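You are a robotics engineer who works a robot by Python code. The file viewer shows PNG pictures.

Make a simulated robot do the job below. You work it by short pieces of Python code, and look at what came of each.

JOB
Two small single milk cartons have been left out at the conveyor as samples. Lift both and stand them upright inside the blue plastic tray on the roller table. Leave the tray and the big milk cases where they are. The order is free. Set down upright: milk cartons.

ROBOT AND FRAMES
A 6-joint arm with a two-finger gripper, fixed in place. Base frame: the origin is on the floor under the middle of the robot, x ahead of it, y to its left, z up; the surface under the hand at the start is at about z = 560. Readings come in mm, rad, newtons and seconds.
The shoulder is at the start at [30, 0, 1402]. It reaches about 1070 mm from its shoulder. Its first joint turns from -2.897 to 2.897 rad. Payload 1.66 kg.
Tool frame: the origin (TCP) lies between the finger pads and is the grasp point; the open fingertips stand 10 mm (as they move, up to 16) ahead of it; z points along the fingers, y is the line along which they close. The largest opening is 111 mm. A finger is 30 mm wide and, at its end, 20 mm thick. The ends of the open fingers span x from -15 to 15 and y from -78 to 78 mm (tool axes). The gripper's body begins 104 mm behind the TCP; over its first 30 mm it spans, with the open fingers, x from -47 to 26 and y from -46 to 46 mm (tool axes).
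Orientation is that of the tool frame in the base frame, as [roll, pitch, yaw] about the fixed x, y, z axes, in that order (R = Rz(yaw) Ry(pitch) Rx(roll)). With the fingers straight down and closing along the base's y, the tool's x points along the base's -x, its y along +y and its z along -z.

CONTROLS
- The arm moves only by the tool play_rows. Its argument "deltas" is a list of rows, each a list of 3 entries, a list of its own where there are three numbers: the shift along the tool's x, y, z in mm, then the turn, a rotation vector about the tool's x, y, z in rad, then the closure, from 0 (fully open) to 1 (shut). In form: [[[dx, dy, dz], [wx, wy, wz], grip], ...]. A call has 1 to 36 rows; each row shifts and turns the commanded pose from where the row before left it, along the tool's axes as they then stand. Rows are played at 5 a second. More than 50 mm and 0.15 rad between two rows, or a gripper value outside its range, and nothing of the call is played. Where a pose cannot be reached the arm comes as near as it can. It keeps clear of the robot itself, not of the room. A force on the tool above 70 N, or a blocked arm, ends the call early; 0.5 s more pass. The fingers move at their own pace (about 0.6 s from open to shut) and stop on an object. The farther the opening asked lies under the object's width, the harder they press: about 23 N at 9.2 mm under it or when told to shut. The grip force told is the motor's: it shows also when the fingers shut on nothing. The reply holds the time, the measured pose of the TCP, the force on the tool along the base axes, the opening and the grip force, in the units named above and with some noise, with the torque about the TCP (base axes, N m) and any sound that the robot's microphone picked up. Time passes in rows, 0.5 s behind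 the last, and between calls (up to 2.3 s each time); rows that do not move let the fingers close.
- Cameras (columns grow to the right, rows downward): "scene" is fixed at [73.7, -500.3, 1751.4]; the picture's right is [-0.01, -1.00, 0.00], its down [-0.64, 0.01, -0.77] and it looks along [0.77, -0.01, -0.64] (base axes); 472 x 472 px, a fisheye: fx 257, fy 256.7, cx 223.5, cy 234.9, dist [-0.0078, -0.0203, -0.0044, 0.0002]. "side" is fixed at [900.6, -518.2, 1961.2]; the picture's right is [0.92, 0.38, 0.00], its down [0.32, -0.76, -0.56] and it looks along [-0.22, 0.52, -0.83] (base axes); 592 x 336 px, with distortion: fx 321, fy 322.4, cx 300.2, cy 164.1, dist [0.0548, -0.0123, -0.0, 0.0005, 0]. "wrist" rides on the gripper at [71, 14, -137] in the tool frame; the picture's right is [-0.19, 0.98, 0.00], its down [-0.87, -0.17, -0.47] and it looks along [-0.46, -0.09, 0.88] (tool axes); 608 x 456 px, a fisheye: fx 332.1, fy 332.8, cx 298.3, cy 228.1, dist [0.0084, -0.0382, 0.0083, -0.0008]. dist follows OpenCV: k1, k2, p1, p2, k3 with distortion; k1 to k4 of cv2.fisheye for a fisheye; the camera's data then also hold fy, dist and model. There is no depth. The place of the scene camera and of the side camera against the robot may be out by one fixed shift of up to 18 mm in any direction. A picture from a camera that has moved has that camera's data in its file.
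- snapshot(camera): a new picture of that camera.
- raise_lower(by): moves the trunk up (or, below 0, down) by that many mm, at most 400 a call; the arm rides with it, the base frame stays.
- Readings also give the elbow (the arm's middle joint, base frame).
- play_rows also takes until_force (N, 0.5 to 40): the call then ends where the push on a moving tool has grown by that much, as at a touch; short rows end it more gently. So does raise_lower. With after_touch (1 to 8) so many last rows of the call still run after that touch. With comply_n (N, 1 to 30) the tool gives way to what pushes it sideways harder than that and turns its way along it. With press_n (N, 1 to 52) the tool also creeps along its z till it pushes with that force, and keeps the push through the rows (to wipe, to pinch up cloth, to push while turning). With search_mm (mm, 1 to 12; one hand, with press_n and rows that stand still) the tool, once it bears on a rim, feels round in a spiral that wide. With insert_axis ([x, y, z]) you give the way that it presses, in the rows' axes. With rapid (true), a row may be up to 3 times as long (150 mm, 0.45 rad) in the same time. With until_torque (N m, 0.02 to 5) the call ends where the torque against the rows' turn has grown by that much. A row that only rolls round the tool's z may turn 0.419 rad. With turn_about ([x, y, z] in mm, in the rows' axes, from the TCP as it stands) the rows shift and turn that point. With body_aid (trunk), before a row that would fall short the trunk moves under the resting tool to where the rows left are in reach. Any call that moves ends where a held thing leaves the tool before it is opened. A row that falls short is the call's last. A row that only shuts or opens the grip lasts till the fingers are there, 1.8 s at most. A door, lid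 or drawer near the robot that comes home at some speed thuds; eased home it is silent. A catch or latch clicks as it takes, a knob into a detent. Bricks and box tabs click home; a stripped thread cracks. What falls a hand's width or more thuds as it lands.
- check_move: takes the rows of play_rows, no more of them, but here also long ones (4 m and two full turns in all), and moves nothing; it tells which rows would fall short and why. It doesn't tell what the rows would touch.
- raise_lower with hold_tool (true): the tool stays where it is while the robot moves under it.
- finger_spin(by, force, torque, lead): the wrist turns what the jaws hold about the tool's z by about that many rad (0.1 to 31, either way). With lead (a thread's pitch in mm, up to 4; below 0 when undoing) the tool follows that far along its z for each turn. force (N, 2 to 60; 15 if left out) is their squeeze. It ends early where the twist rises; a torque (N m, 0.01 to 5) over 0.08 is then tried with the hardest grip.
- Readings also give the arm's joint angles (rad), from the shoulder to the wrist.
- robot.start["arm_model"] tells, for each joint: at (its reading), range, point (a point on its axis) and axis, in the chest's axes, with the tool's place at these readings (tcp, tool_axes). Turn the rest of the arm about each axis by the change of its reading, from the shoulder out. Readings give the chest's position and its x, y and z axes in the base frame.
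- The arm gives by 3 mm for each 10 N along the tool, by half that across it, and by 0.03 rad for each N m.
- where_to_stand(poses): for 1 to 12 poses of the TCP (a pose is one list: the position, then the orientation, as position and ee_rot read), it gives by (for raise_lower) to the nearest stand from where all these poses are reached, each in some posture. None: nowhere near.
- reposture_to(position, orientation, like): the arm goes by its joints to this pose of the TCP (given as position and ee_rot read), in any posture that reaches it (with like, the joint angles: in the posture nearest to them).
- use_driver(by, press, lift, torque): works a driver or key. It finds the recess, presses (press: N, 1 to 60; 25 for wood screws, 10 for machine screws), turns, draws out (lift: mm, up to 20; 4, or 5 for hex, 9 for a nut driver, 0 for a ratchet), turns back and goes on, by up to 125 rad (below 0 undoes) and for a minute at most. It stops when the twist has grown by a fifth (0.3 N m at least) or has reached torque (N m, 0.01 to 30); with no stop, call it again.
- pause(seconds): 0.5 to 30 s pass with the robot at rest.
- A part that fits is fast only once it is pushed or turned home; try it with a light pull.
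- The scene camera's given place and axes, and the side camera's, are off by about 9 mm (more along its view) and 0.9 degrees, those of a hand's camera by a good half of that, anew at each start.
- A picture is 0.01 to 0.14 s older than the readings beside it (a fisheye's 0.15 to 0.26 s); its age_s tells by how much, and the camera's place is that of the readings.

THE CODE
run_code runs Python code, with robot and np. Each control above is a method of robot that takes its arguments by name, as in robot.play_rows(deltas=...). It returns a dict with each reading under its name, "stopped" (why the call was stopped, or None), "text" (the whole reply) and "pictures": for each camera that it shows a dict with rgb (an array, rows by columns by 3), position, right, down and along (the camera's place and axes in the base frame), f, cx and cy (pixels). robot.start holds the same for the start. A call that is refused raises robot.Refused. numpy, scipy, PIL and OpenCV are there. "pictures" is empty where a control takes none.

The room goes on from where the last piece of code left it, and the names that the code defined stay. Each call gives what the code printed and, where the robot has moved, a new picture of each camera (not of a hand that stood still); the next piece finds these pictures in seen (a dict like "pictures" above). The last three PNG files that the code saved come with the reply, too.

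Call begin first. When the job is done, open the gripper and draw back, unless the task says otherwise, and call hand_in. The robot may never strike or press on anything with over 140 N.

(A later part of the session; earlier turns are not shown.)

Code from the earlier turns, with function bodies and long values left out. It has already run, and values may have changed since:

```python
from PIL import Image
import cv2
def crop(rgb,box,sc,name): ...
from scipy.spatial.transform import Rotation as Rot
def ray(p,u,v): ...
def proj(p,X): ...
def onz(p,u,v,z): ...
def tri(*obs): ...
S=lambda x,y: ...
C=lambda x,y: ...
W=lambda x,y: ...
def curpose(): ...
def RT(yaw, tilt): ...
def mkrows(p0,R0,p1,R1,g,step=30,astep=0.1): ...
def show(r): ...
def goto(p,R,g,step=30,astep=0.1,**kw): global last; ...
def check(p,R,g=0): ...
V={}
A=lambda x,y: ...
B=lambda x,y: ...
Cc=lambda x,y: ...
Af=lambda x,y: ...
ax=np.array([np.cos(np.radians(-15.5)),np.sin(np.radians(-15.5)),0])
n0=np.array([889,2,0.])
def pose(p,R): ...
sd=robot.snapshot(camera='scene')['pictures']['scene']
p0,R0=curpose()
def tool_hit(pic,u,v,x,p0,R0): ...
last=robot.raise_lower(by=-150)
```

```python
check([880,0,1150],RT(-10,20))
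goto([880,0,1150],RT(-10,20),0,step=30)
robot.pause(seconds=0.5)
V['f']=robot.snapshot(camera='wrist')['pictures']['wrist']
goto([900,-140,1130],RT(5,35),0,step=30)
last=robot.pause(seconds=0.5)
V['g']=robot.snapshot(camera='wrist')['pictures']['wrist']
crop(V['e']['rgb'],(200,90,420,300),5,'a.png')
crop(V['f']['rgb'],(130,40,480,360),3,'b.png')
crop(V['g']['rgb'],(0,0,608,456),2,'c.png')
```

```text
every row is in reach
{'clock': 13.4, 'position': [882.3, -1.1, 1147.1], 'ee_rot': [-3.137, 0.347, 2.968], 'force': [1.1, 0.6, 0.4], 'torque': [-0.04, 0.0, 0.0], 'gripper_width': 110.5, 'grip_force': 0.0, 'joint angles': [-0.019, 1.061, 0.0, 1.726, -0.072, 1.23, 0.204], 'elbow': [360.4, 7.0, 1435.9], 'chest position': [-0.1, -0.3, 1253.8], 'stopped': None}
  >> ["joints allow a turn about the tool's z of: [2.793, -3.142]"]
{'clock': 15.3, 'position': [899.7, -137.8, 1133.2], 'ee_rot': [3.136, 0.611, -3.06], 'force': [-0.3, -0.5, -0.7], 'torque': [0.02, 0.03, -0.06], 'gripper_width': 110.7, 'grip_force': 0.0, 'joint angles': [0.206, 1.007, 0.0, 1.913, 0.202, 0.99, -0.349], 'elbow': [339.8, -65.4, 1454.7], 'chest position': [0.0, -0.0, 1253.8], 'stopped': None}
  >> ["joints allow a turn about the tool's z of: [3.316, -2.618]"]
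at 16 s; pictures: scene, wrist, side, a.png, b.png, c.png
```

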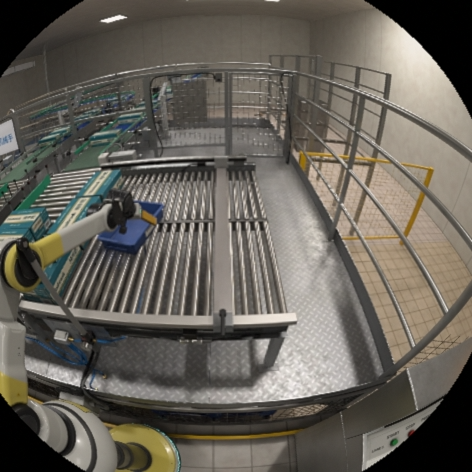

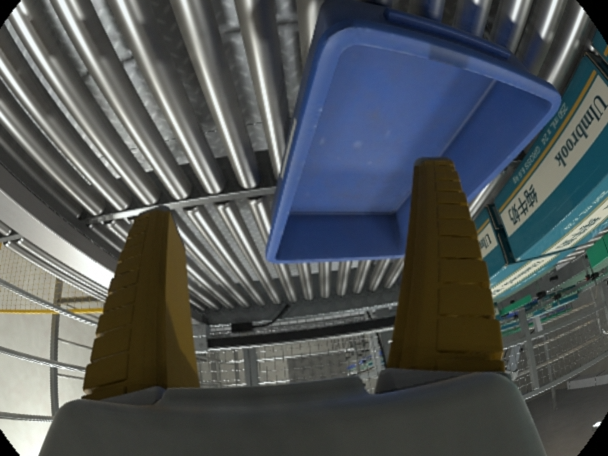

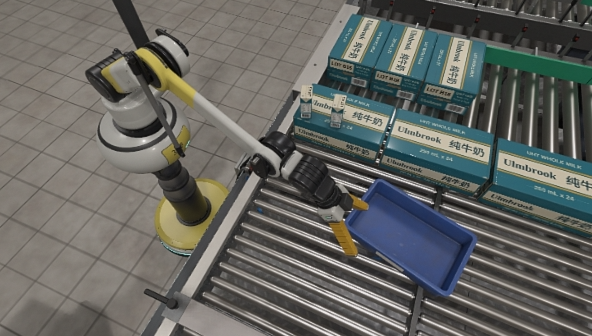

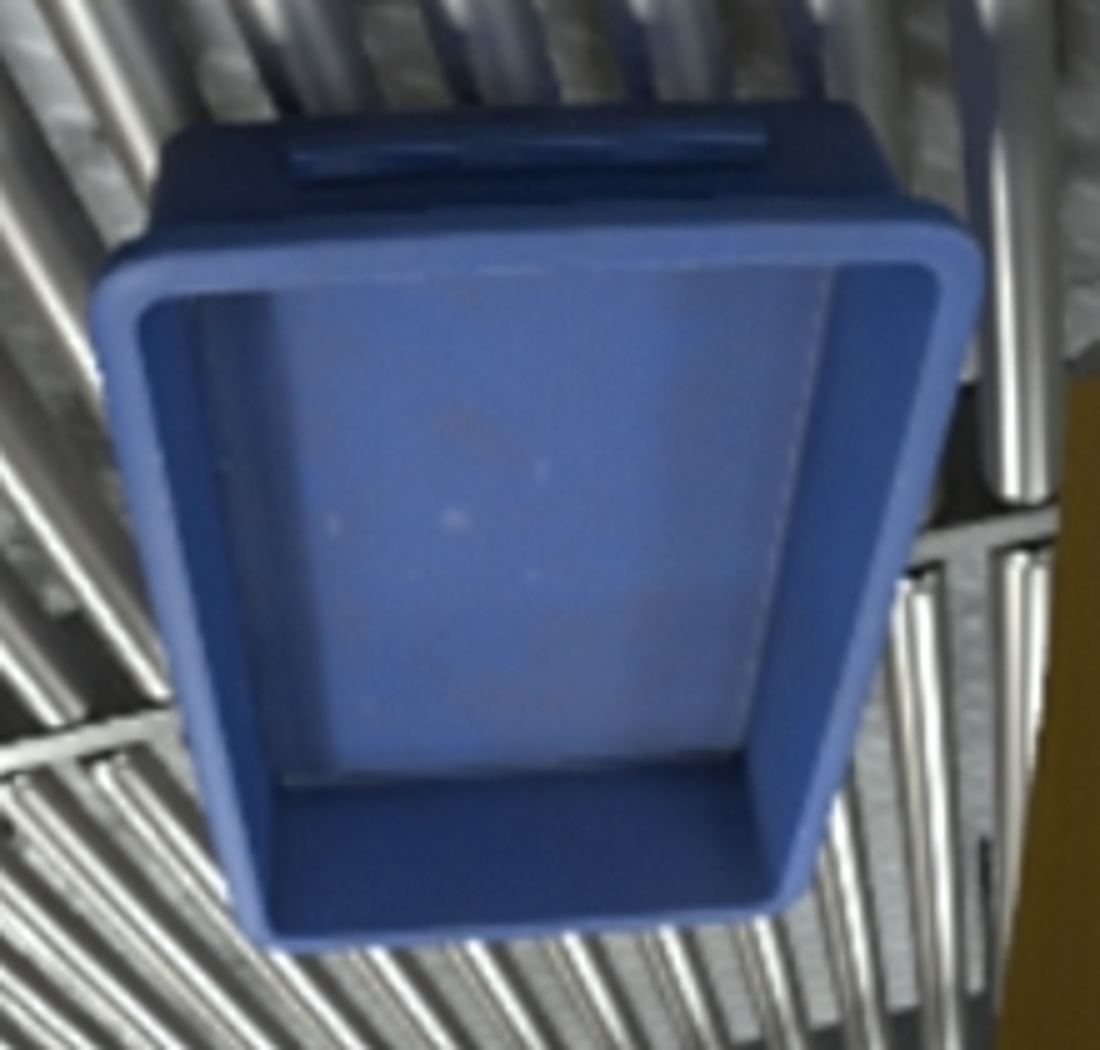

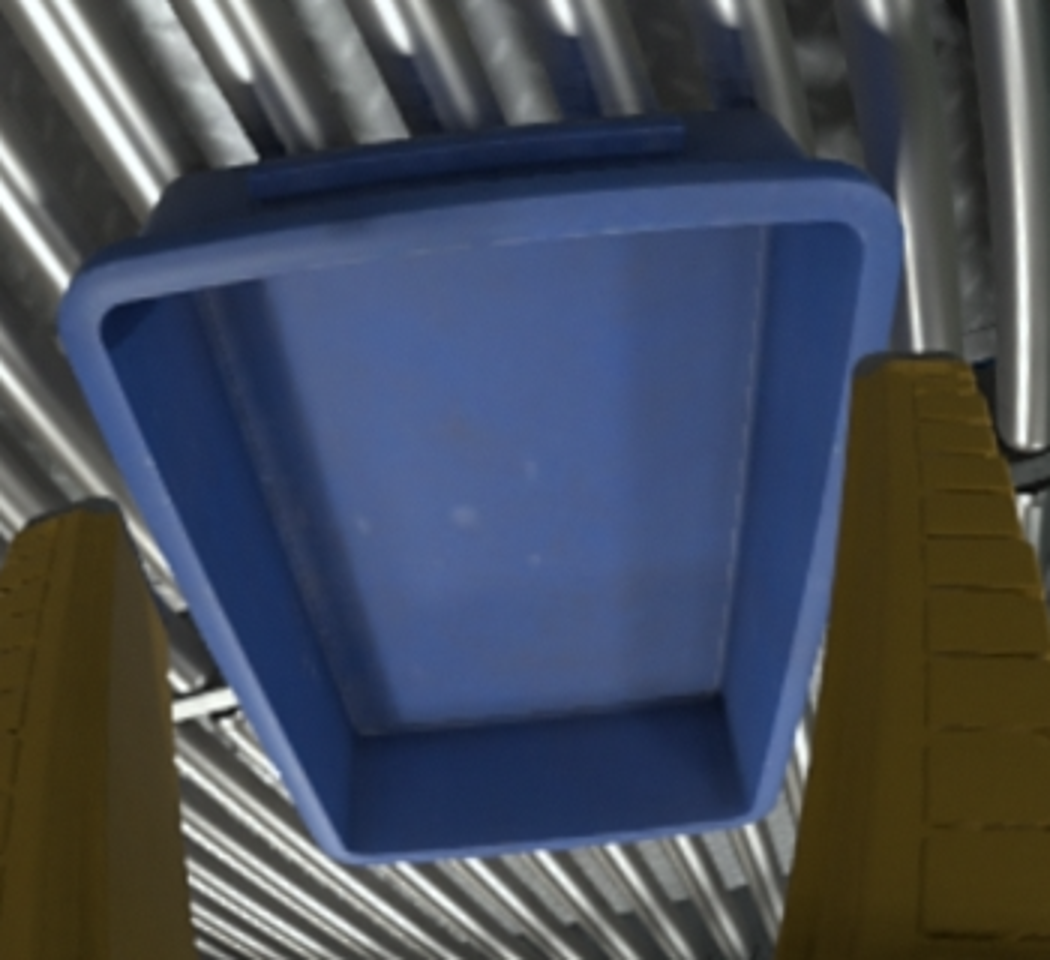

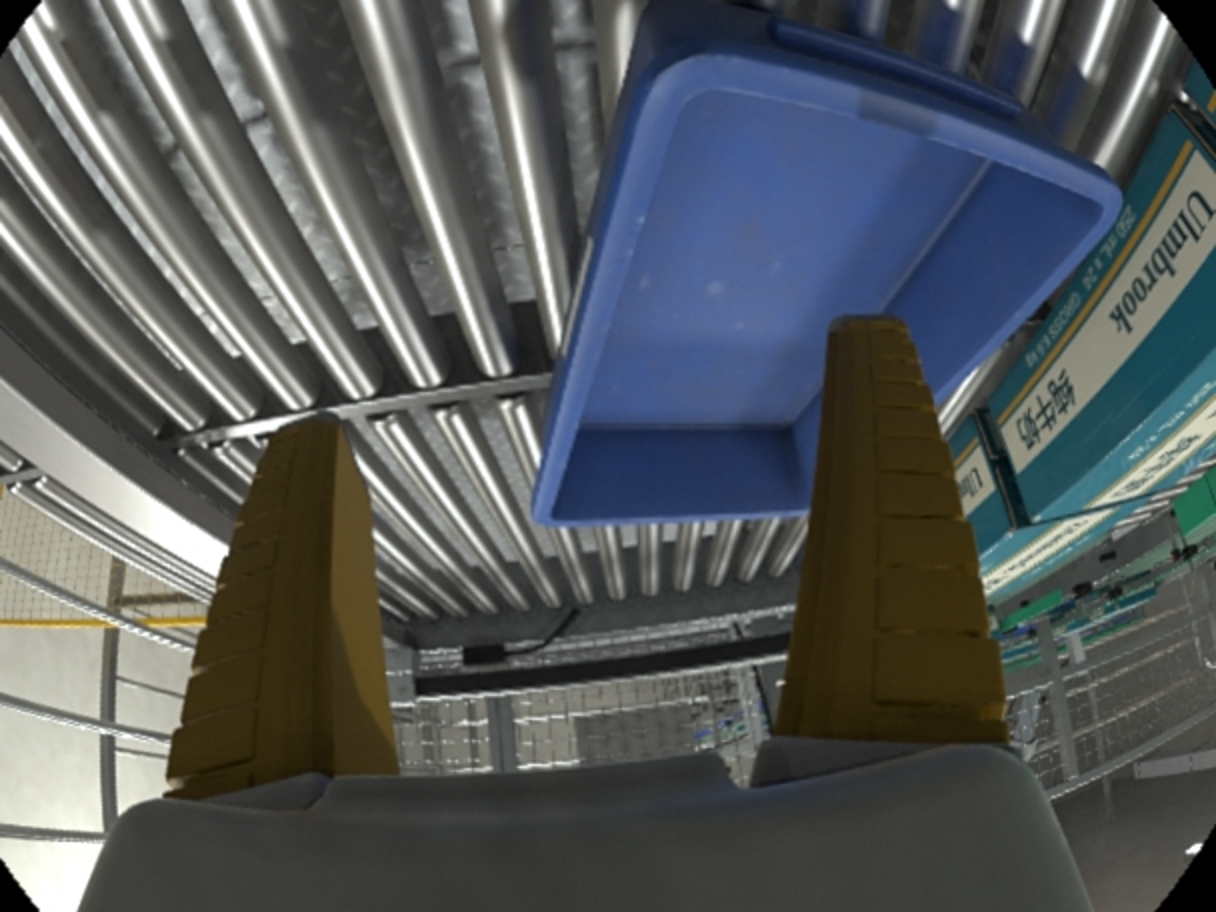

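```python
E=lambda x,y:(V['e'],200+x/5-.5,90+y/5-.5)
F=lambda x,y:(V['f'],130+x/3-.5,40+y/3-.5)
G=lambda x,y:(V['g'],x/2-.5,y/2-.5)
print('spot',tri(E(455,518),F(464,515),G(714,288),Cc(575,495)))
print('spot2',tri(E(334,523),F(362,523),G(644,284)))
print('in near right',tri(E(143,305),F(106,314),G(690,94)))
print('in near left',tri(E(932,267),F(856,229),G(1103,207)))
print('in far right',tri(E(272,935),F(345,849),G(553,516)))
print('in far left',tri(E(775,900),F(750,810)))
print('floor far left',tri(E(748,755),F(724,695),G(793,427)))
print('floor far right',tri(E(278,786),F(354,737),G(578,430)))
print('near bottom',[onz(*F(*q),958).round() for q in [(180,178),(760,110)]],[onz(*E(*q),958).round() for q in [(185,130),(845,102)]])
print('floor left edge',[onz(*F(*q),962).round() for q in [(768,230),(745,480)]],'right',[onz(*F(*q),962).round() for q in [(192,298),(290,580)]])
for tilt in [45,50,55]:
  for x in [980,1000,1010,1020,1030]:
    print(tilt,x,end=' ');check([x,-50,1042],RT(-12,tilt))
```

```text
spot (array([1038.3,  -66. ,  966.3]), [3.3, 0.6, 1.2, 3.6])
spot2 (array([1025.3, -103.7,  967.2]), [2.6, 1.6, 2.6])
in near right (array([ 865.8,  -97.9, 1036.8]), [1.7, 1.4, 1.9])
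in near left (array([ 913.4,   88. , 1038.9]), [1.2, 0.7, 0.8])
in far right (array([1152.1, -175.2, 1039.9]), [1.9, 1.4, 0.7])
in far left (array([1184.5,   11.1, 1050.1]), [0.9, 0.9])
floor far left (array([1209.3,   10.6,  969.6]), [1.9, 1.5, 0.6])
floor far right (array([1110.8, -152.5, 1004.5]), [1.7, 1.6, 0.9])
near bottom [array([866., -95., 958.]), array([914.,  84., 958.])] [array([869., -92., 958.]), array([916.,  86., 958.])]
floor left edge [array([956.,  77., 962.]), array([1069.,   46.,  962.])] right [array([ 906., -113.,  962.]), array([1047., -152.,  962.])]
45 980 every row is in reach
45 1000 every row is in reach
45 1010 every row is in reach
45 1020 would fall short: row 4 (row 4: joint 2 at its end (1 is at the shoulder); short by 9.0 mm and 0.017 rad; the last pose is in reach with the trunk moved by -50.0 mm; with body_aid the robot looks for a place from which the rows are in reach)
45 1030 would fall short: row 5 (row 5: joint 2 at its end (1 is at the shoulder); short by 23.0 mm and 0.035 rad; no clear posture reaches the last pose from here; with body_aid the robot looks for a place from which the rows are in reach)
50 980 every row is in reach
50 1000 every row is in reach
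50 1010 every row is in reach
50 1020 every row is in reach
50 1030 would fall short: row 5 (row 5: joint 2 at its end (1 is at the shoulder); short by 9.0 mm and 0.017 rad; the last pose is in reach with the trunk moved by -50.0 mm; with body_aid the robot looks for a place from which the rows are in reach)
55 980 every row is in reach
55 1000 every row is in reach
55 1010 every row is in reach
55 1020 every row is in reach
55 1030 every row is in reach
at 16 s; pictures: scene, wrist, side
```

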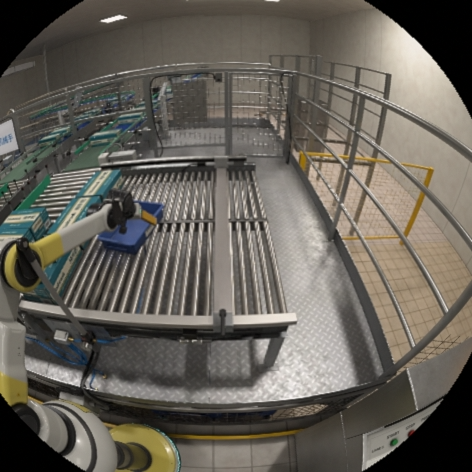

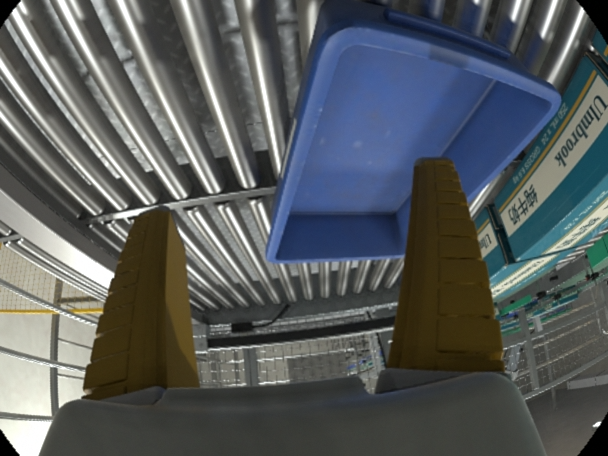

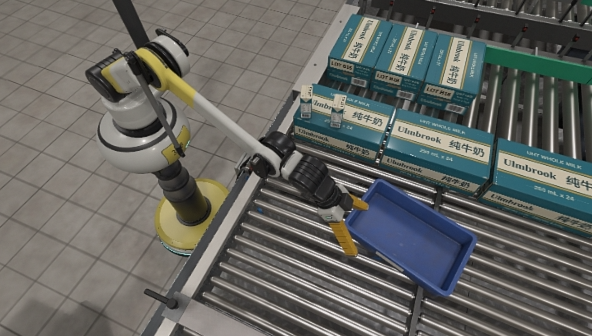

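```python
TILT=47
goto([780,-80,1320],RT(0,40),0,step=40)
R1=RT(17.5,TILT); g1=np.array([591.5,245,1156.])
pre=g1-R1.apply([0,0,110])
check(pre+[0,0,80],R1)
goto(pre+[0,0,80],R1,0,step=40)
check(pre,R1)
goto(pre,R1,0,step=25)
last=robot.pause(seconds=0.5);show(last)
V['h']=robot.snapshot(camera='wrist')['pictures']['wrist']
def box(c,yaw,ztop,h=107,w=64,d=39):
    R=Rot.from_euler('z',yaw,degrees=True)
    return np.array([np.array([c[0],c[1],z])+R.apply([a*d/2,b*w/2,0]) for z in (ztop,ztop-h) for a,b in [(-1,-1),(1,-1),(1,1),(-1,1)]])
def overlay(pic,boxes,bx,sc,name):
    x0,y0,x1,y1=bx
    im=np.array(Image.fromarray(pic['rgb'][y0:y1,x0:x1]).resize(((x1-x0)*sc,(y1-y0)*sc),Image.BICUBIC))
    for b in boxes:
        for q in (proj(pic,b)-[x0,y0]+.5)*sc: cv2.circle(im,(int(q[0]),int(q[1])),4,(255,0,0),-1)
    Image.fromarray(im).save(name)
overlay(V['h'],[box(g1,17.5,1182),box([709.5,243],8.5,1182)],(120,20,480,340),3,'a.png')
```

```text
{'clock': 17.4, 'position': [776.8, -78.2, 1315.2], 'ee_rot': [-3.135, 0.7, -3.134], 'force': [0.0, 0.6, -1.0], 'torque': [-0.05, 0.02, 0.02], 'gripper_width': 110.4, 'grip_force': 0.0, 'joint angles': [0.134, 0.431, 0.0, 1.822, 0.112, 0.878, -0.18], 'elbow': [185.4, -20.4, 1590.9], 'chest position': [0.2, -0.6, 1253.8], 'stopped': None}
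  >> ["joints allow a turn about the tool's z of: [3.142, -2.793]"]
every row is in reach
{'clock': 19.8, 'position': [513.9, 220.2, 1314.8], 'ee_rot': [3.141, 0.823, -2.838], 'force': [-0.7, -0.3, -0.1], 'torque': [-0.02, 0.0, 0.03], 'gripper_width': 111.0, 'grip_force': 0.0, 'joint angles': [-0.49, -0.176, 0.0, 1.981, -0.201, 0.766, 0.276], 'elbow': [-27.8, -31.8, 1620.9], 'chest position': [0.0, -0.6, 1253.8], 'stopped': None}
  >> ["joints allow a turn about the tool's z of: [2.618, -3.142]"]
every row is in reach
{'clock': 21.1, 'position': [516.9, 221.0, 1230.6], 'ee_rot': [3.136, 0.823, -2.842], 'force': [-1.2, 0.0, 0.0], 'torque': [0.01, -0.02, -0.01], 'gripper_width': 111.0, 'grip_force': 0.0, 'joint angles': [-0.485, -0.021, 0.0, 2.288, -0.188, 0.763, 0.262], 'elbow': [23.3, -6.8, 1627.4], 'chest position': [-0.5, -0.6, 1253.9], 'stopped': None}
  >> ["joints allow a turn about the tool's z of: [2.618, -3.142]"]
{'clock': 21.6, 'position': [517.4, 220.1, 1228.8], 'ee_rot': [3.136, 0.82, -2.842], 'force': [-0.5, -0.3, 0.0], 'torque': [0.0, 0.02, 0.0], 'gripper_width': 110.5, 'grip_force': 0.0, 'joint angles': [-0.482, -0.019, 0.0, 2.288, -0.185, 0.764, 0.258], 'elbow': [21.1, -2.8, 1625.6], 'chest position': [-0.1, -0.5, 1253.8], 'stopped': None}
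  >> ['mean force: [0.1, 0.21, -0.05]']
at 22 s; pictures: scene, wrist, side, a.png
```

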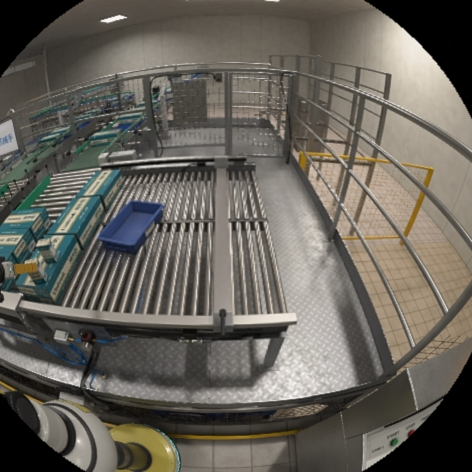

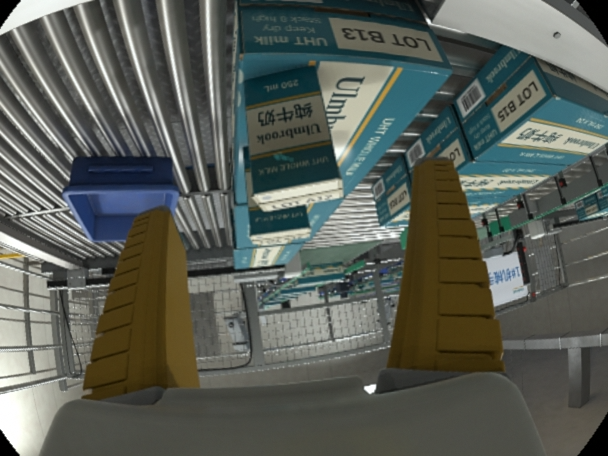

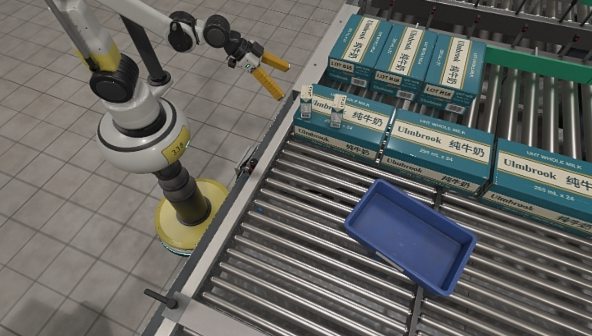

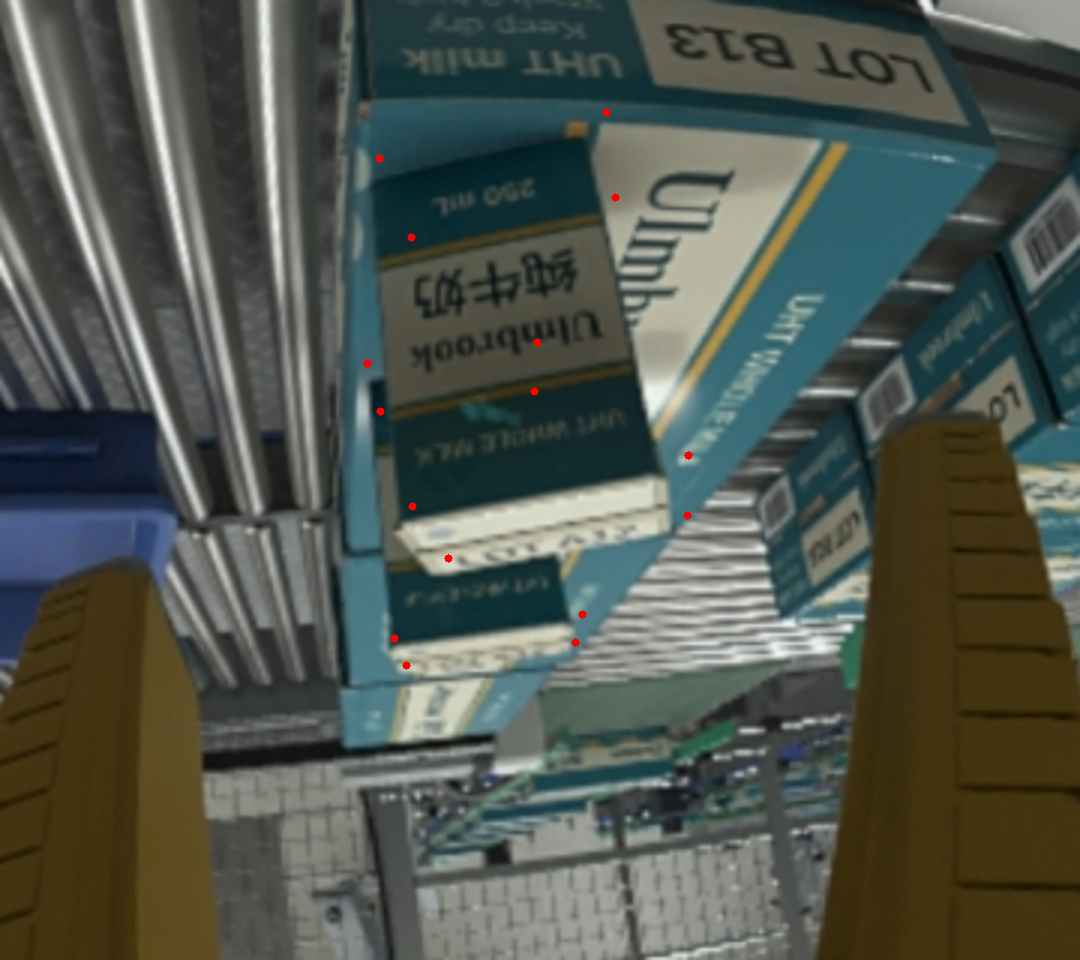

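```python
from scipy.optimize import least_squares
H=lambda x,y:(V['h'],120+x/3-.5,20+y/3-.5)
pts={
'dot1':[A(210,481),B(104,153),W(478,345),H(441,534)],
'dot2':[A(285,935),B(230,686),Cc(1044,156),W(421,576)],
'c1nr':[A(153,470),B(52,150),H(398,525)],
'c1fr':[A(238,622),B(148,302),H(432,576)],
'c1fl':[A(525,488),B(420,150),H(669,532)],
'c1nl':[A(437,325),H(665,474),W(553,275)],
'c1bl':[A(364,186),H(586,136),W(412,185)],
'c1br':[H(373,181),W(331,236)],
'c2nr':[A(243,920),B(180,668),Cc(1028,138),H(389,648)],
'c2fr':[A(277,1036),B(247,822),Cc(1033,214),H(399,677)],
'c2nl':[B(460,572),Cc(1117,128),H(572,622)],
'c2fl':[B(508,737),Cc(1123,200)],
'c2br':[A(217,676),Cc(932,103),W(296,452)],
'y1':[A(655,127),B(602,20),H(840,144)],
'y2':[A(345,170),H(576,122)],
'y3':[A(425,1100),Cc(978,355)],
'spot':[E(455,518),F(464,515),G(714,288),Cc(575,495)],
'spot2':[E(334,523),F(362,523),G(644,284)],
'tnr':[E(143,305),F(106,314),G(690,94)],
'tnl':[E(932,267),F(856,229),G(1103,207)],
'tfr':[E(272,935),F(345,849),G(553,516)],
'ffl':[E(748,755),F(724,695),G(793,427)],
}
def corr(p,c):
    M=np.stack([p['right'],p['down'],p['along']],1); q=dict(p)
    q['position']=p['position']+M@c[:3]; M2=M@Rot.from_rotvec(c[3:6]).as_matrix()
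    q['right'],q['down'],q['along']=M2.T; return q
names=list(pts); X0=np.array([tri(*pts[n])[0] for n in names])
def res(x):
    c=x[:6]; X=x[6:].reshape(-1,3); r=[]
    for n,Xi in zip(names,X):
        for p,u,v in pts[n]: r+=list((proj(corr(p,c),Xi)[0]-[u,v])/1.5)
    return np.r_[r,c[:3]/3.5,c[3:]/0.006]
sol=least_squares(res,np.r_[np.zeros(6),X0.ravel()],x_scale=np.r_[1,1,1,.003,.003,.003,np.ones(X0.size)])
cal=sol.x[:6];print(cal,np.sqrt(np.mean(sol.fun**2)),np.sqrt(np.mean(res(np.r_[np.zeros(6),X0.ravel()])**2)))
XX=dict(zip(names,sol.x[6:].reshape(-1,3)))
for n in names: print(n,XX[n].round(1))
p0,R0=curpose()
for q in [(168,210),(135,216),(415,162),(452,160)]: print(tool_hit(V['h'],*q,15,p0,R0),tool_hit(corr(V['h'],cal),*q,15,p0,R0))
```

```text
[ 8.159  8.082 -1.34  -0.005 -0.008  0.007] 0.8447236319730682 1.2422085223807087
dot1 [ 595.   222.8 1193.7]
dot2 [ 710.6  223.6 1190. ]
c1nr [ 591.2  212.5 1192. ]
c1fr [ 626.9  223.8 1193.2]
c1fl [ 607.4  283.8 1193.9]
c1nl [ 570.5  271.1 1193.4]
c1bl [ 574.   273.2 1085.1]
c1br [ 591.5  213.1 1086.7]
c2nr [ 702.7  213.1 1191.7]
c2fr [ 740.4  218.1 1192.6]
c2nl [ 694.6  274.7 1191.6]
c2fl [ 732.6  280.2 1192.7]
c2br [ 706.3  217.6 1083.6]
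y1 [ 568.9  350.8 1086.4]
y2 [ 568.1  269.1 1085.1]
y3 [ 893.7  265.4 1079.3]
spot [1040.4  -62.5  979.7]
spot2 [1027.6 -100.1  980.4]
tnr [ 870.1  -92.5 1048. ]
tnl [ 918.1   90.2 1051.7]
tfr [1153.1 -172.6 1051.5]
ffl [1208.5   10.6  984.4]
[ 15.  -66.9  11.7] [ 15.  -50.1 -14.6]
[ 15.  -89.4  13.8] [ 15.  -69.8 -12.4]
[15.  61.6 16. ] [ 15.   59.5 -13.5]
[15.  80.3 11.5] [ 15.   75.  -17.7]
at 22 s; pictures: none, as the robot has not moved
```

```python
g1=np.array([594,245.5,1160.])
goto(g1-R1.apply([0,0,50]),R1,0,step=15)
goto(g1,R1,0,step=8,until_force=5)
last=robot.pause(seconds=0.5);show(last)
V['i']=robot.snapshot(camera='wrist')['pictures']['wrist']
crop(V['i']['rgb'],(80,0,520,400),2,'a.png')
sd=robot.snapshot(camera='side')['pictures']['side']
crop(sd['rgb'],(240,40,380,160),7,'b.png')
sd=robot.snapshot(camera='scene')['pictures']['scene']
crop(sd['rgb'],(0,220,100,320),8,'c.png')
```

```text
{'clock': 22.8, 'position': [558.8, 235.2, 1194.8], 'ee_rot': [-3.135, 0.822, -2.831], 'force': [0.2, 0.0, 0.9], 'torque': [0.03, -0.01, 0.02], 'gripper_width': 110.5, 'grip_force': 0.1, 'joint angles': [-0.469, 0.18, 0.0, 2.405, -0.18, 0.764, 0.239], 'elbow': [91.1, 30.6, 1624.0], 'chest position': [-0.3, -0.5, 1253.8], 'stopped': None}
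  >> ["joints allow a turn about the tool's z of: [2.793, -3.142]"]
{'clock': 25.2, 'position': [594.7, 244.5, 1160.7], 'ee_rot': [-3.138, 0.815, -2.833], 'force': [0.5, 0.8, 0.8], 'torque': [-0.02, 0.0, -0.01], 'gripper_width': 110.5, 'grip_force': 0.2, 'joint angles': [-0.454, 0.339, 0.0, 2.485, -0.157, 0.768, 0.215], 'elbow': [142.8, 54.2, 1604.3], 'chest position': [0.0, -0.3, 1253.8], 'stopped': None}
  >> ["joints allow a turn about the tool's z of: [2.793, -3.142]"]
{'clock': 25.8, 'position': [594.2, 244.3, 1161.0], 'ee_rot': [-3.137, 0.812, -2.835], 'force': [-0.8, -0.4, -0.5], 'torque': [0.0, 0.03, -0.01], 'gripper_width': 110.5, 'grip_force': 0.1, 'joint angles': [-0.454, 0.337, 0.0, 2.485, -0.157, 0.768, 0.215], 'elbow': [140.8, 54.0, 1603.9], 'chest position': [-0.3, -0.5, 1253.8], 'stopped': None}
  >> ['mean force: [-0.61, -0.29, -0.15]']
at 26 s; pictures: scene, wrist, side, a.png, b.png, c.png
```

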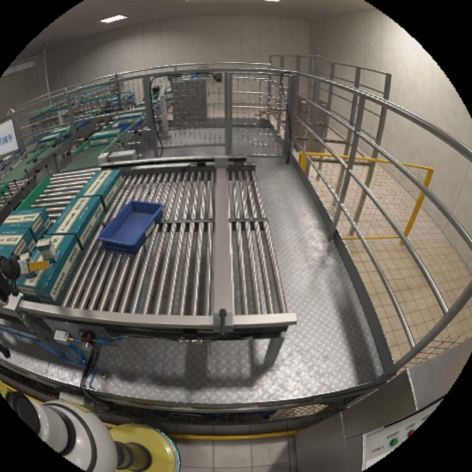

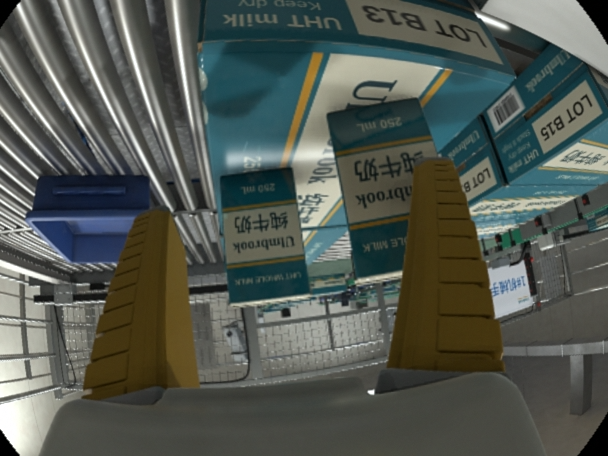

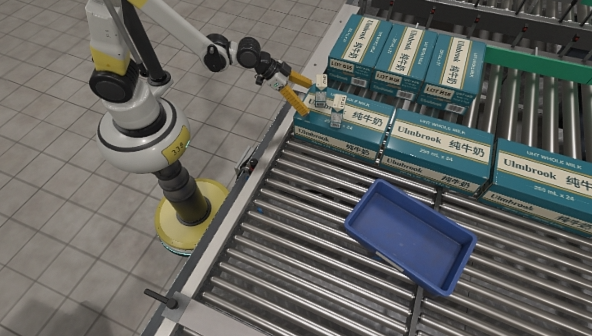

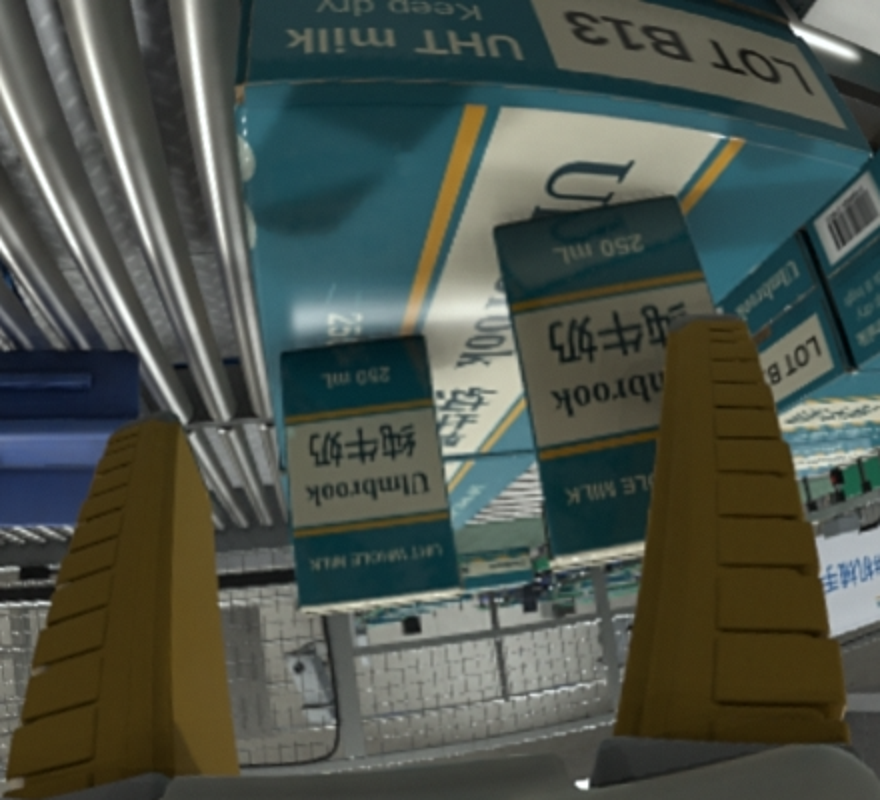

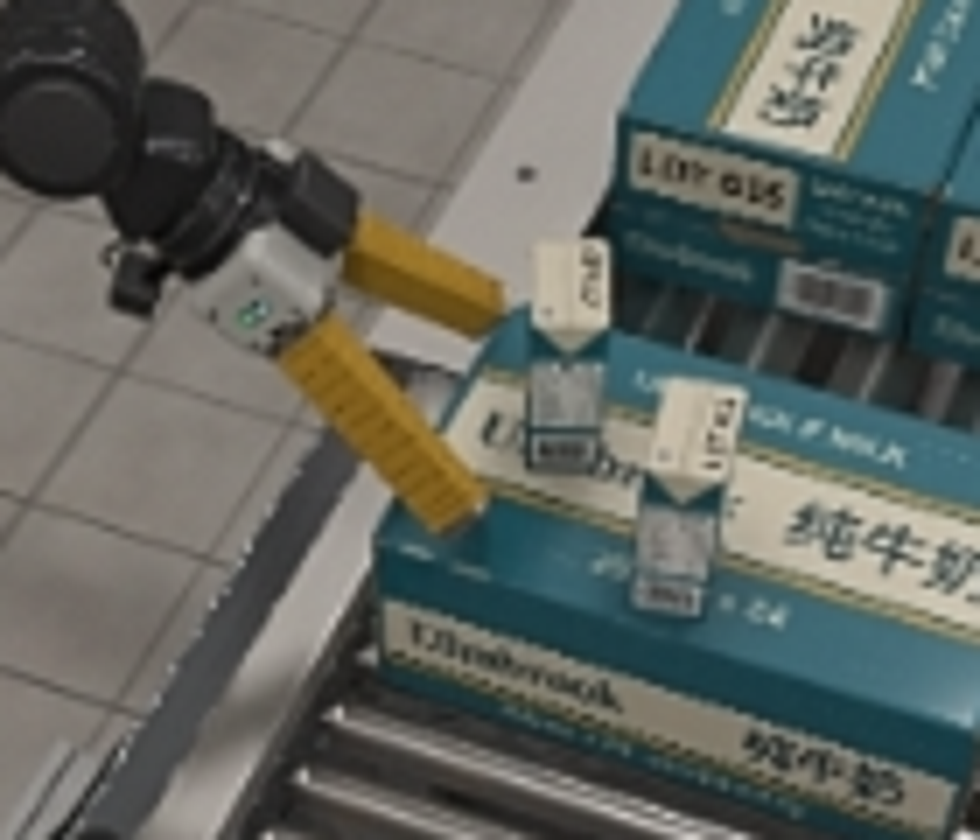

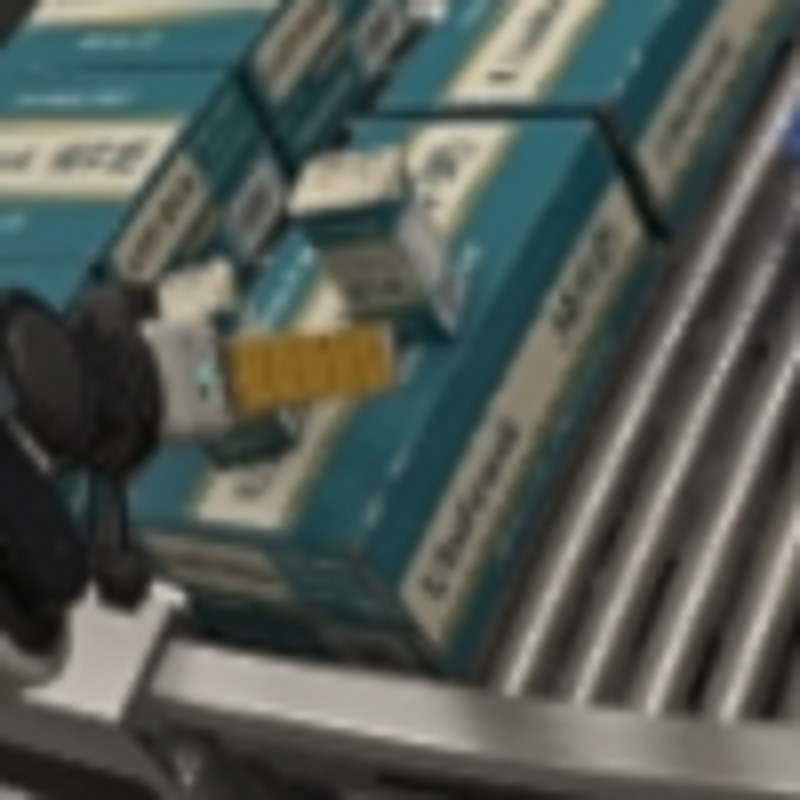

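```python
I=lambda x,y:(V['i'],80+x/2-.5,y/2-.5)
print([onz(*I(*q),1076).round(1) for q in [(494,228),(676,194),(280,352),(424,335)]])
goto(g1-R1.apply([0,0,110]),R1,0,step=15)
last=robot.pause(seconds=1.5);show(last)
V['j']=robot.snapshot(camera='wrist')['pictures']['wrist']
crop(V['j']['rgb'],(200,20,480,300),4,'a.png')
sd=robot.snapshot(camera='side')['pictures']['side']
crop(sd['rgb'],(240,40,380,160),7,'b.png')
```

```text
[array([ 621.9,  280.5, 1076. ]), array([ 597.8,  338.5, 1076. ]), array([ 707.1,  207.4, 1076. ]), array([ 699.3,  269. , 1076. ])]
{'clock': 27.8, 'position': [516.5, 222.1, 1233.4], 'ee_rot': [3.136, 0.824, -2.841], 'force': [-0.1, 0.0, -0.6], 'torque': [-0.03, 0.0, 0.0], 'gripper_width': 110.5, 'grip_force': 0.0, 'joint angles': [-0.489, -0.026, 0.0, 2.276, -0.19, 0.764, 0.267], 'elbow': [19.9, -5.9, 1624.5], 'chest position': [0.0, -0.4, 1253.8], 'stopped': None}
  >> ["joints allow a turn about the tool's z of: [2.618, -3.142]"]
{'clock': 29.3, 'position': [516.4, 222.0, 1233.5], 'ee_rot': [3.137, 0.823, -2.832], 'force': [-0.2, -0.7, -1.0], 'torque': [-0.02, 0.0, -0.01], 'gripper_width': 110.5, 'grip_force': 0.0, 'joint angles': [-0.483, -0.026, 0.0, 2.276, -0.178, 0.761, 0.248], 'elbow': [21.2, -2.8, 1625.4], 'chest position': [-0.2, -0.5, 1253.8], 'stopped': None}
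  >> ['mean force: [0.24, -0.01, -0.01]']
at 29 s; pictures: scene, wrist, side, a.png, b.png
```

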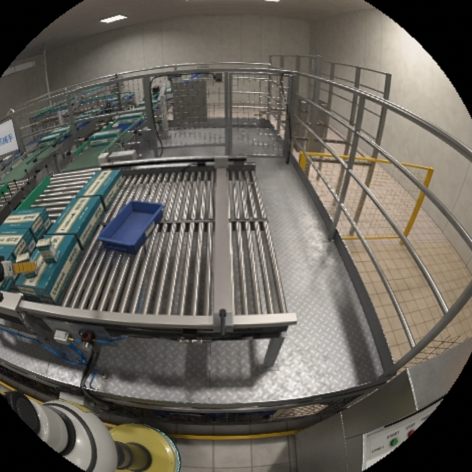

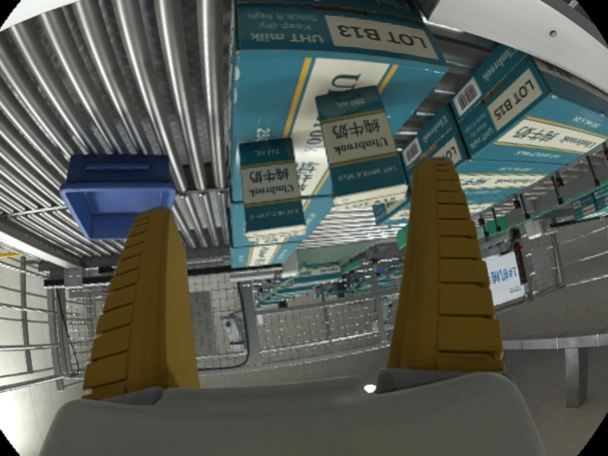

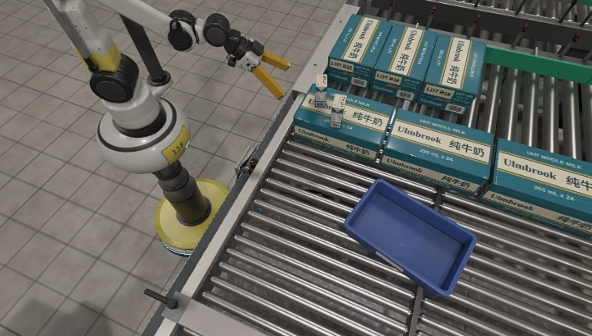

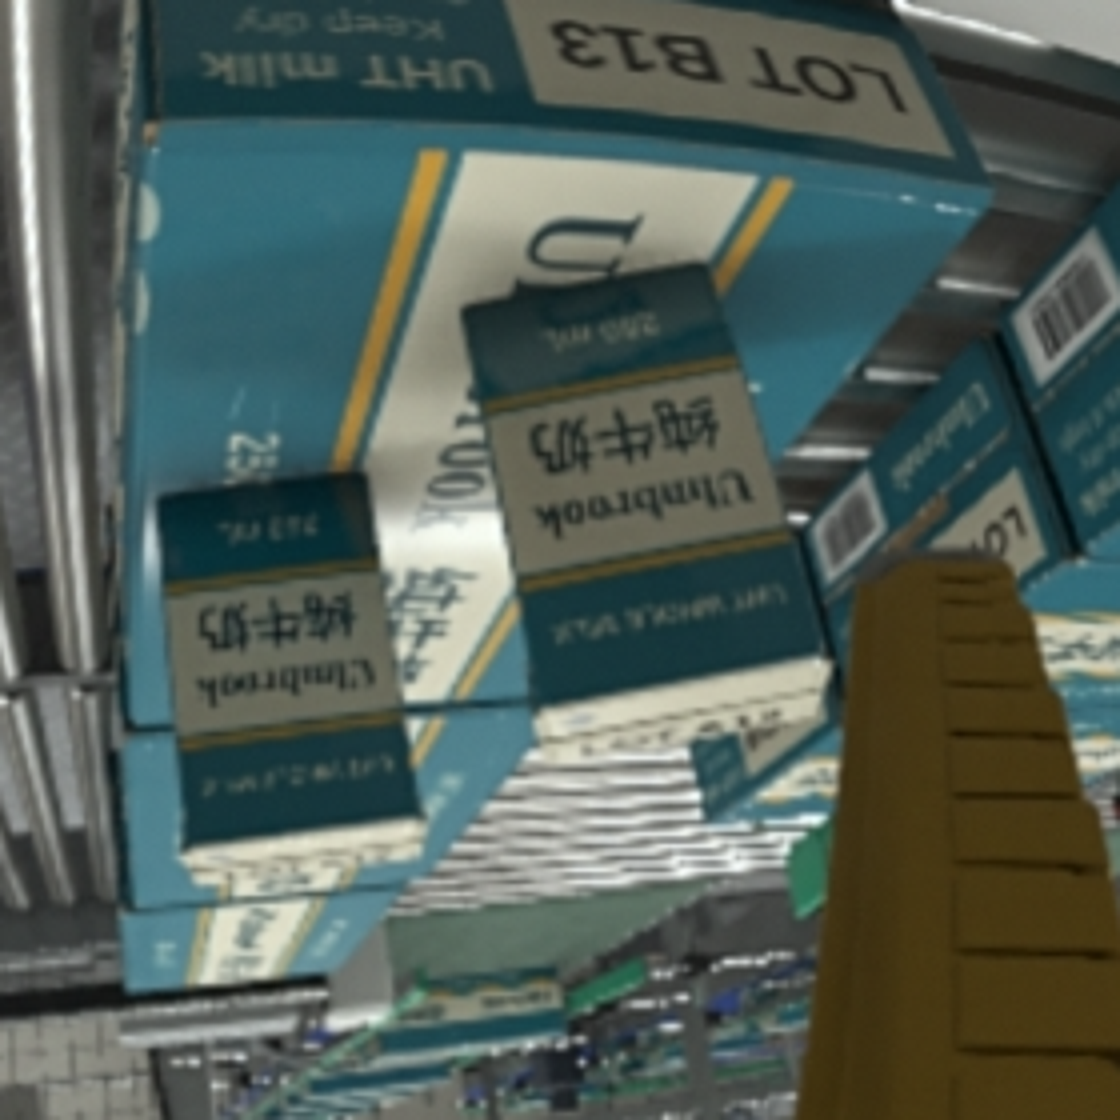

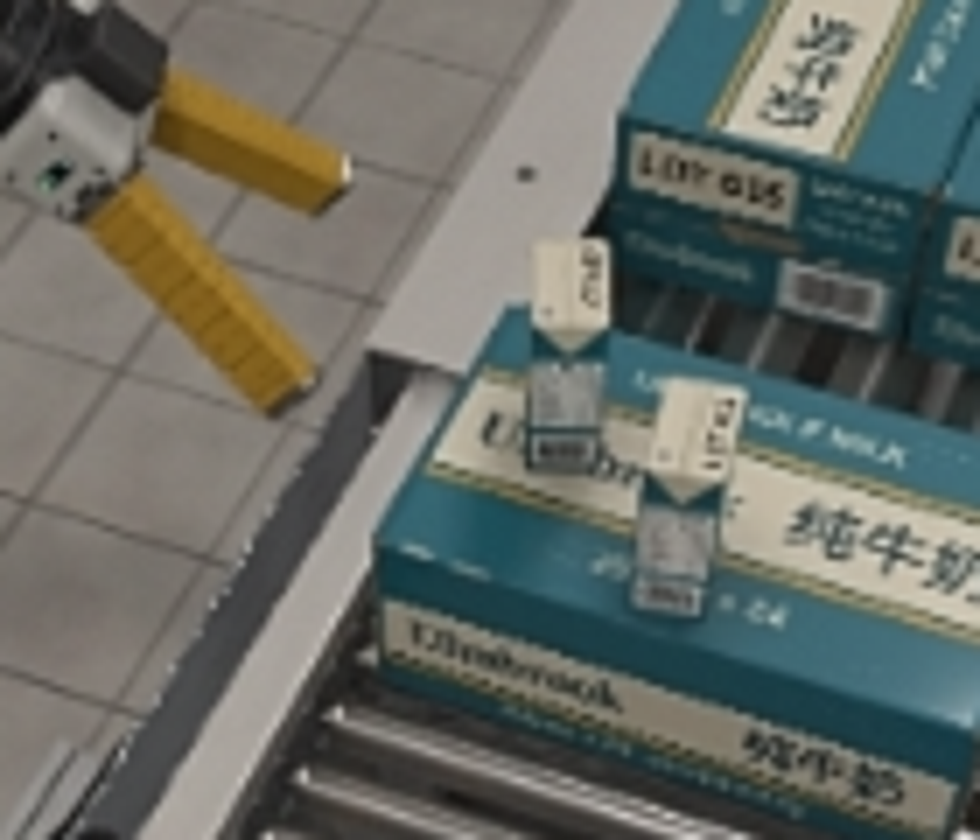

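```python
J=lambda x,y:(V['j'],200+x/4-.5,20+y/4-.5)
pts['y1']+= [I(735,140),J(783,179)]; pts['y2']+=[I(476,104),J(434,150)]
pts['c2br']+=[I(280,352),J(159,494)]; pts['c2bl']=[I(424,335),J(364,472),A(421,621),W(370,413)]
pts['c2nr']+=[I(297,608),J(183,850)]; pts['c2nl']+=[I(459,592),J(421,818)]
pts['n_br']=[I(494,228),J(462,306)]; pts['n_bl']=[I(676,194),J(707,261)]; pts['n_tr']=[I(552,560),J(535,708)]
names=list(pts); X0=np.array([tri(*pts[n])[0] for n in names])
vk=list({id(p):p for n in names for p,_,_ in pts[n]}.values()); vi={id(p):i for i,p in enumerate(vk)}
nv=len(vk)
def res(x):
    c=x[:6]; dv=x[6:6+6*nv].reshape(-1,6); X=x[6+6*nv:].reshape(-1,3); r=[]
    cams=[corr(p,c+d) for p,d in zip(vk,dv)]
    for n,Xi in zip(names,X):
        for p,u,v in pts[n]: r+=list((proj(cams[vi[id(p)]],Xi)[0]-[u,v])/0.8)
    return np.r_[r,c[:3]/3,c[3:]/0.006,(dv[:,:3]/1.5).ravel(),(dv[:,3:]/0.005).ravel()]
x0=np.r_[np.zeros(6+6*nv),X0.ravel()]
sol=least_squares(res,x0,x_scale=np.r_[np.tile([1,1,1,.003,.003,.003],nv+1),np.ones(X0.size)],max_nfev=12)
cal=sol.x[:6];print(cal,np.sqrt(np.mean(sol.fun**2)))
XX=dict(zip(names,sol.x[6+6*nv:].reshape(-1,3)))
for n in names: print(n,XX[n].round(1))
p0,R0=curpose()
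for q in [(168,210),(135,216),(415,162),(452,160)]: print(tool_hit(corr(V['j'],cal),*q,15,p0,R0))
zc=XX['y2'][2]
for k,fn,qs in [('i',I,[(494,228),(676,194)]),('j',J,[(462,306),(707,261)])]:
    cam=corr(V[k],cal+sol.x[6:6+6*nv].reshape(-1,6)[vi[id(V[k])]])
    a,b=[onz(cam,*fn(*q)[1:],zc) for q in qs]; d=b-a
    print(a,b,np.linalg.norm(d),np.degrees(np.arctan2(-d[0],d[1])),(a+b)/2+np.array([d[1],-d[0],0])/np.linalg.norm(d)*19.5)
```

```text
[ 2.248  3.005  2.257 -0.004 -0.002  0.004] 0.5247930146548078
dot1 [ 589.6  217.9 1189.9]
dot2 [ 703.9  218.2 1189.1]
c1nr [ 586.1  207.8 1188.3]
c1fr [ 621.5  218.9 1189.1]
c1fl [ 602.   277.8 1189.7]
c1nl [ 565.6  265.3 1189.4]
c1bl [ 568.   267.2 1085.4]
c1br [ 584.6  210.1 1086.7]
c2nr [ 697.4  209.2 1187.4]
c2fr [ 734.7  213.9 1188.7]
c2nl [ 688.5  269.4 1188.2]
c2fl [ 725.3  273.9 1192.4]
c2br [ 700.   212.  1083.6]
y1 [ 564.   343.  1085.4]
y2 [ 563.6  263.6 1084.1]
y3 [ 882.4  259.2 1083.3]
spot [1044.1  -65.6  968.7]
spot2 [1031.2 -104.5  969.9]
tnr [ 870.4  -97.5 1039.8]
tnl [ 917.7   86.9 1043.5]
tfr [1162.  -178.2 1040.6]
ffl [1216.1    9.2  972.8]
c2bl [ 692.8  270.3 1083.3]
n_br [ 606.6  277.6 1091.8]
n_bl [ 590.7  334.3 1087.6]
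n_tr [ 610.   276.7 1189.4]
[ 15.  -62.1   6. ]
[ 15.  -83.7   8.3]
[15.  59.1  8. ]
[15.  76.3  3.5]
[ 617.344  281.793 1084.075] [ 594.521  337.717 1084.075] 60.40185309713811 22.200818069736663 [ 623.986  317.123 1084.075]
[ 616.336  281.268 1084.075] [ 595.54   337.164 1084.075] 59.63932399042786 20.40769460084985 [ 624.214  316.016 1084.075]
at 29 s; pictures: none, as the robot has not moved
```

```python
R1=RT(21,TILT); g1=np.array([624,316.5,1160.])
goto(g1-R1.apply([0,0,110]),R1,0.05,step=25)
goto(g1-R1.apply([0,0,55]),R1,0.05,step=15)
V['k']=robot.snapshot(camera='wrist')['pictures']['wrist']
overlay(corr(V['k'],cal),[box(g1,21,1188,104,61,38),box([712,242],8,1188,104,61,38)],(120,20,480,340),3,'a.png')
```

```text
{'clock': 30.3, 'position': [550.3, 287.9, 1239.0], 'ee_rot': [3.134, 0.82, -2.786], 'force': [-1.0, -1.0, 0.2], 'torque': [0.03, 0.0, 0.02], 'gripper_width': 105.6, 'grip_force': 0.2, 'joint angles': [-0.564, 0.12, 0.0, 2.25, -0.209, 0.77, 0.295], 'elbow': [68.9, 23.8, 1623.2], 'chest position': [-0.5, -0.8, 1253.8], 'stopped': None}
  >> ["joints allow a turn about the tool's z of: [2.618, -3.316]"]
{'clock': 31.5, 'position': [587.7, 302.0, 1193.9], 'ee_rot': [-3.14, 0.826, -2.768], 'force': [0.3, -0.3, -0.6], 'torque': [0.03, 0.01, 0.01], 'gripper_width': 105.6, 'grip_force': 0.6, 'joint angles': [-0.548, 0.297, 0.0, 2.367, -0.188, 0.763, 0.257], 'elbow': [122.7, 57.4, 1611.5], 'chest position': [0.0, -0.3, 1253.8], 'stopped': None}
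  >> ["joints allow a turn about the tool's z of: [2.618, -3.142]"]
at 31 s; pictures: scene, wrist, side, a.png
```

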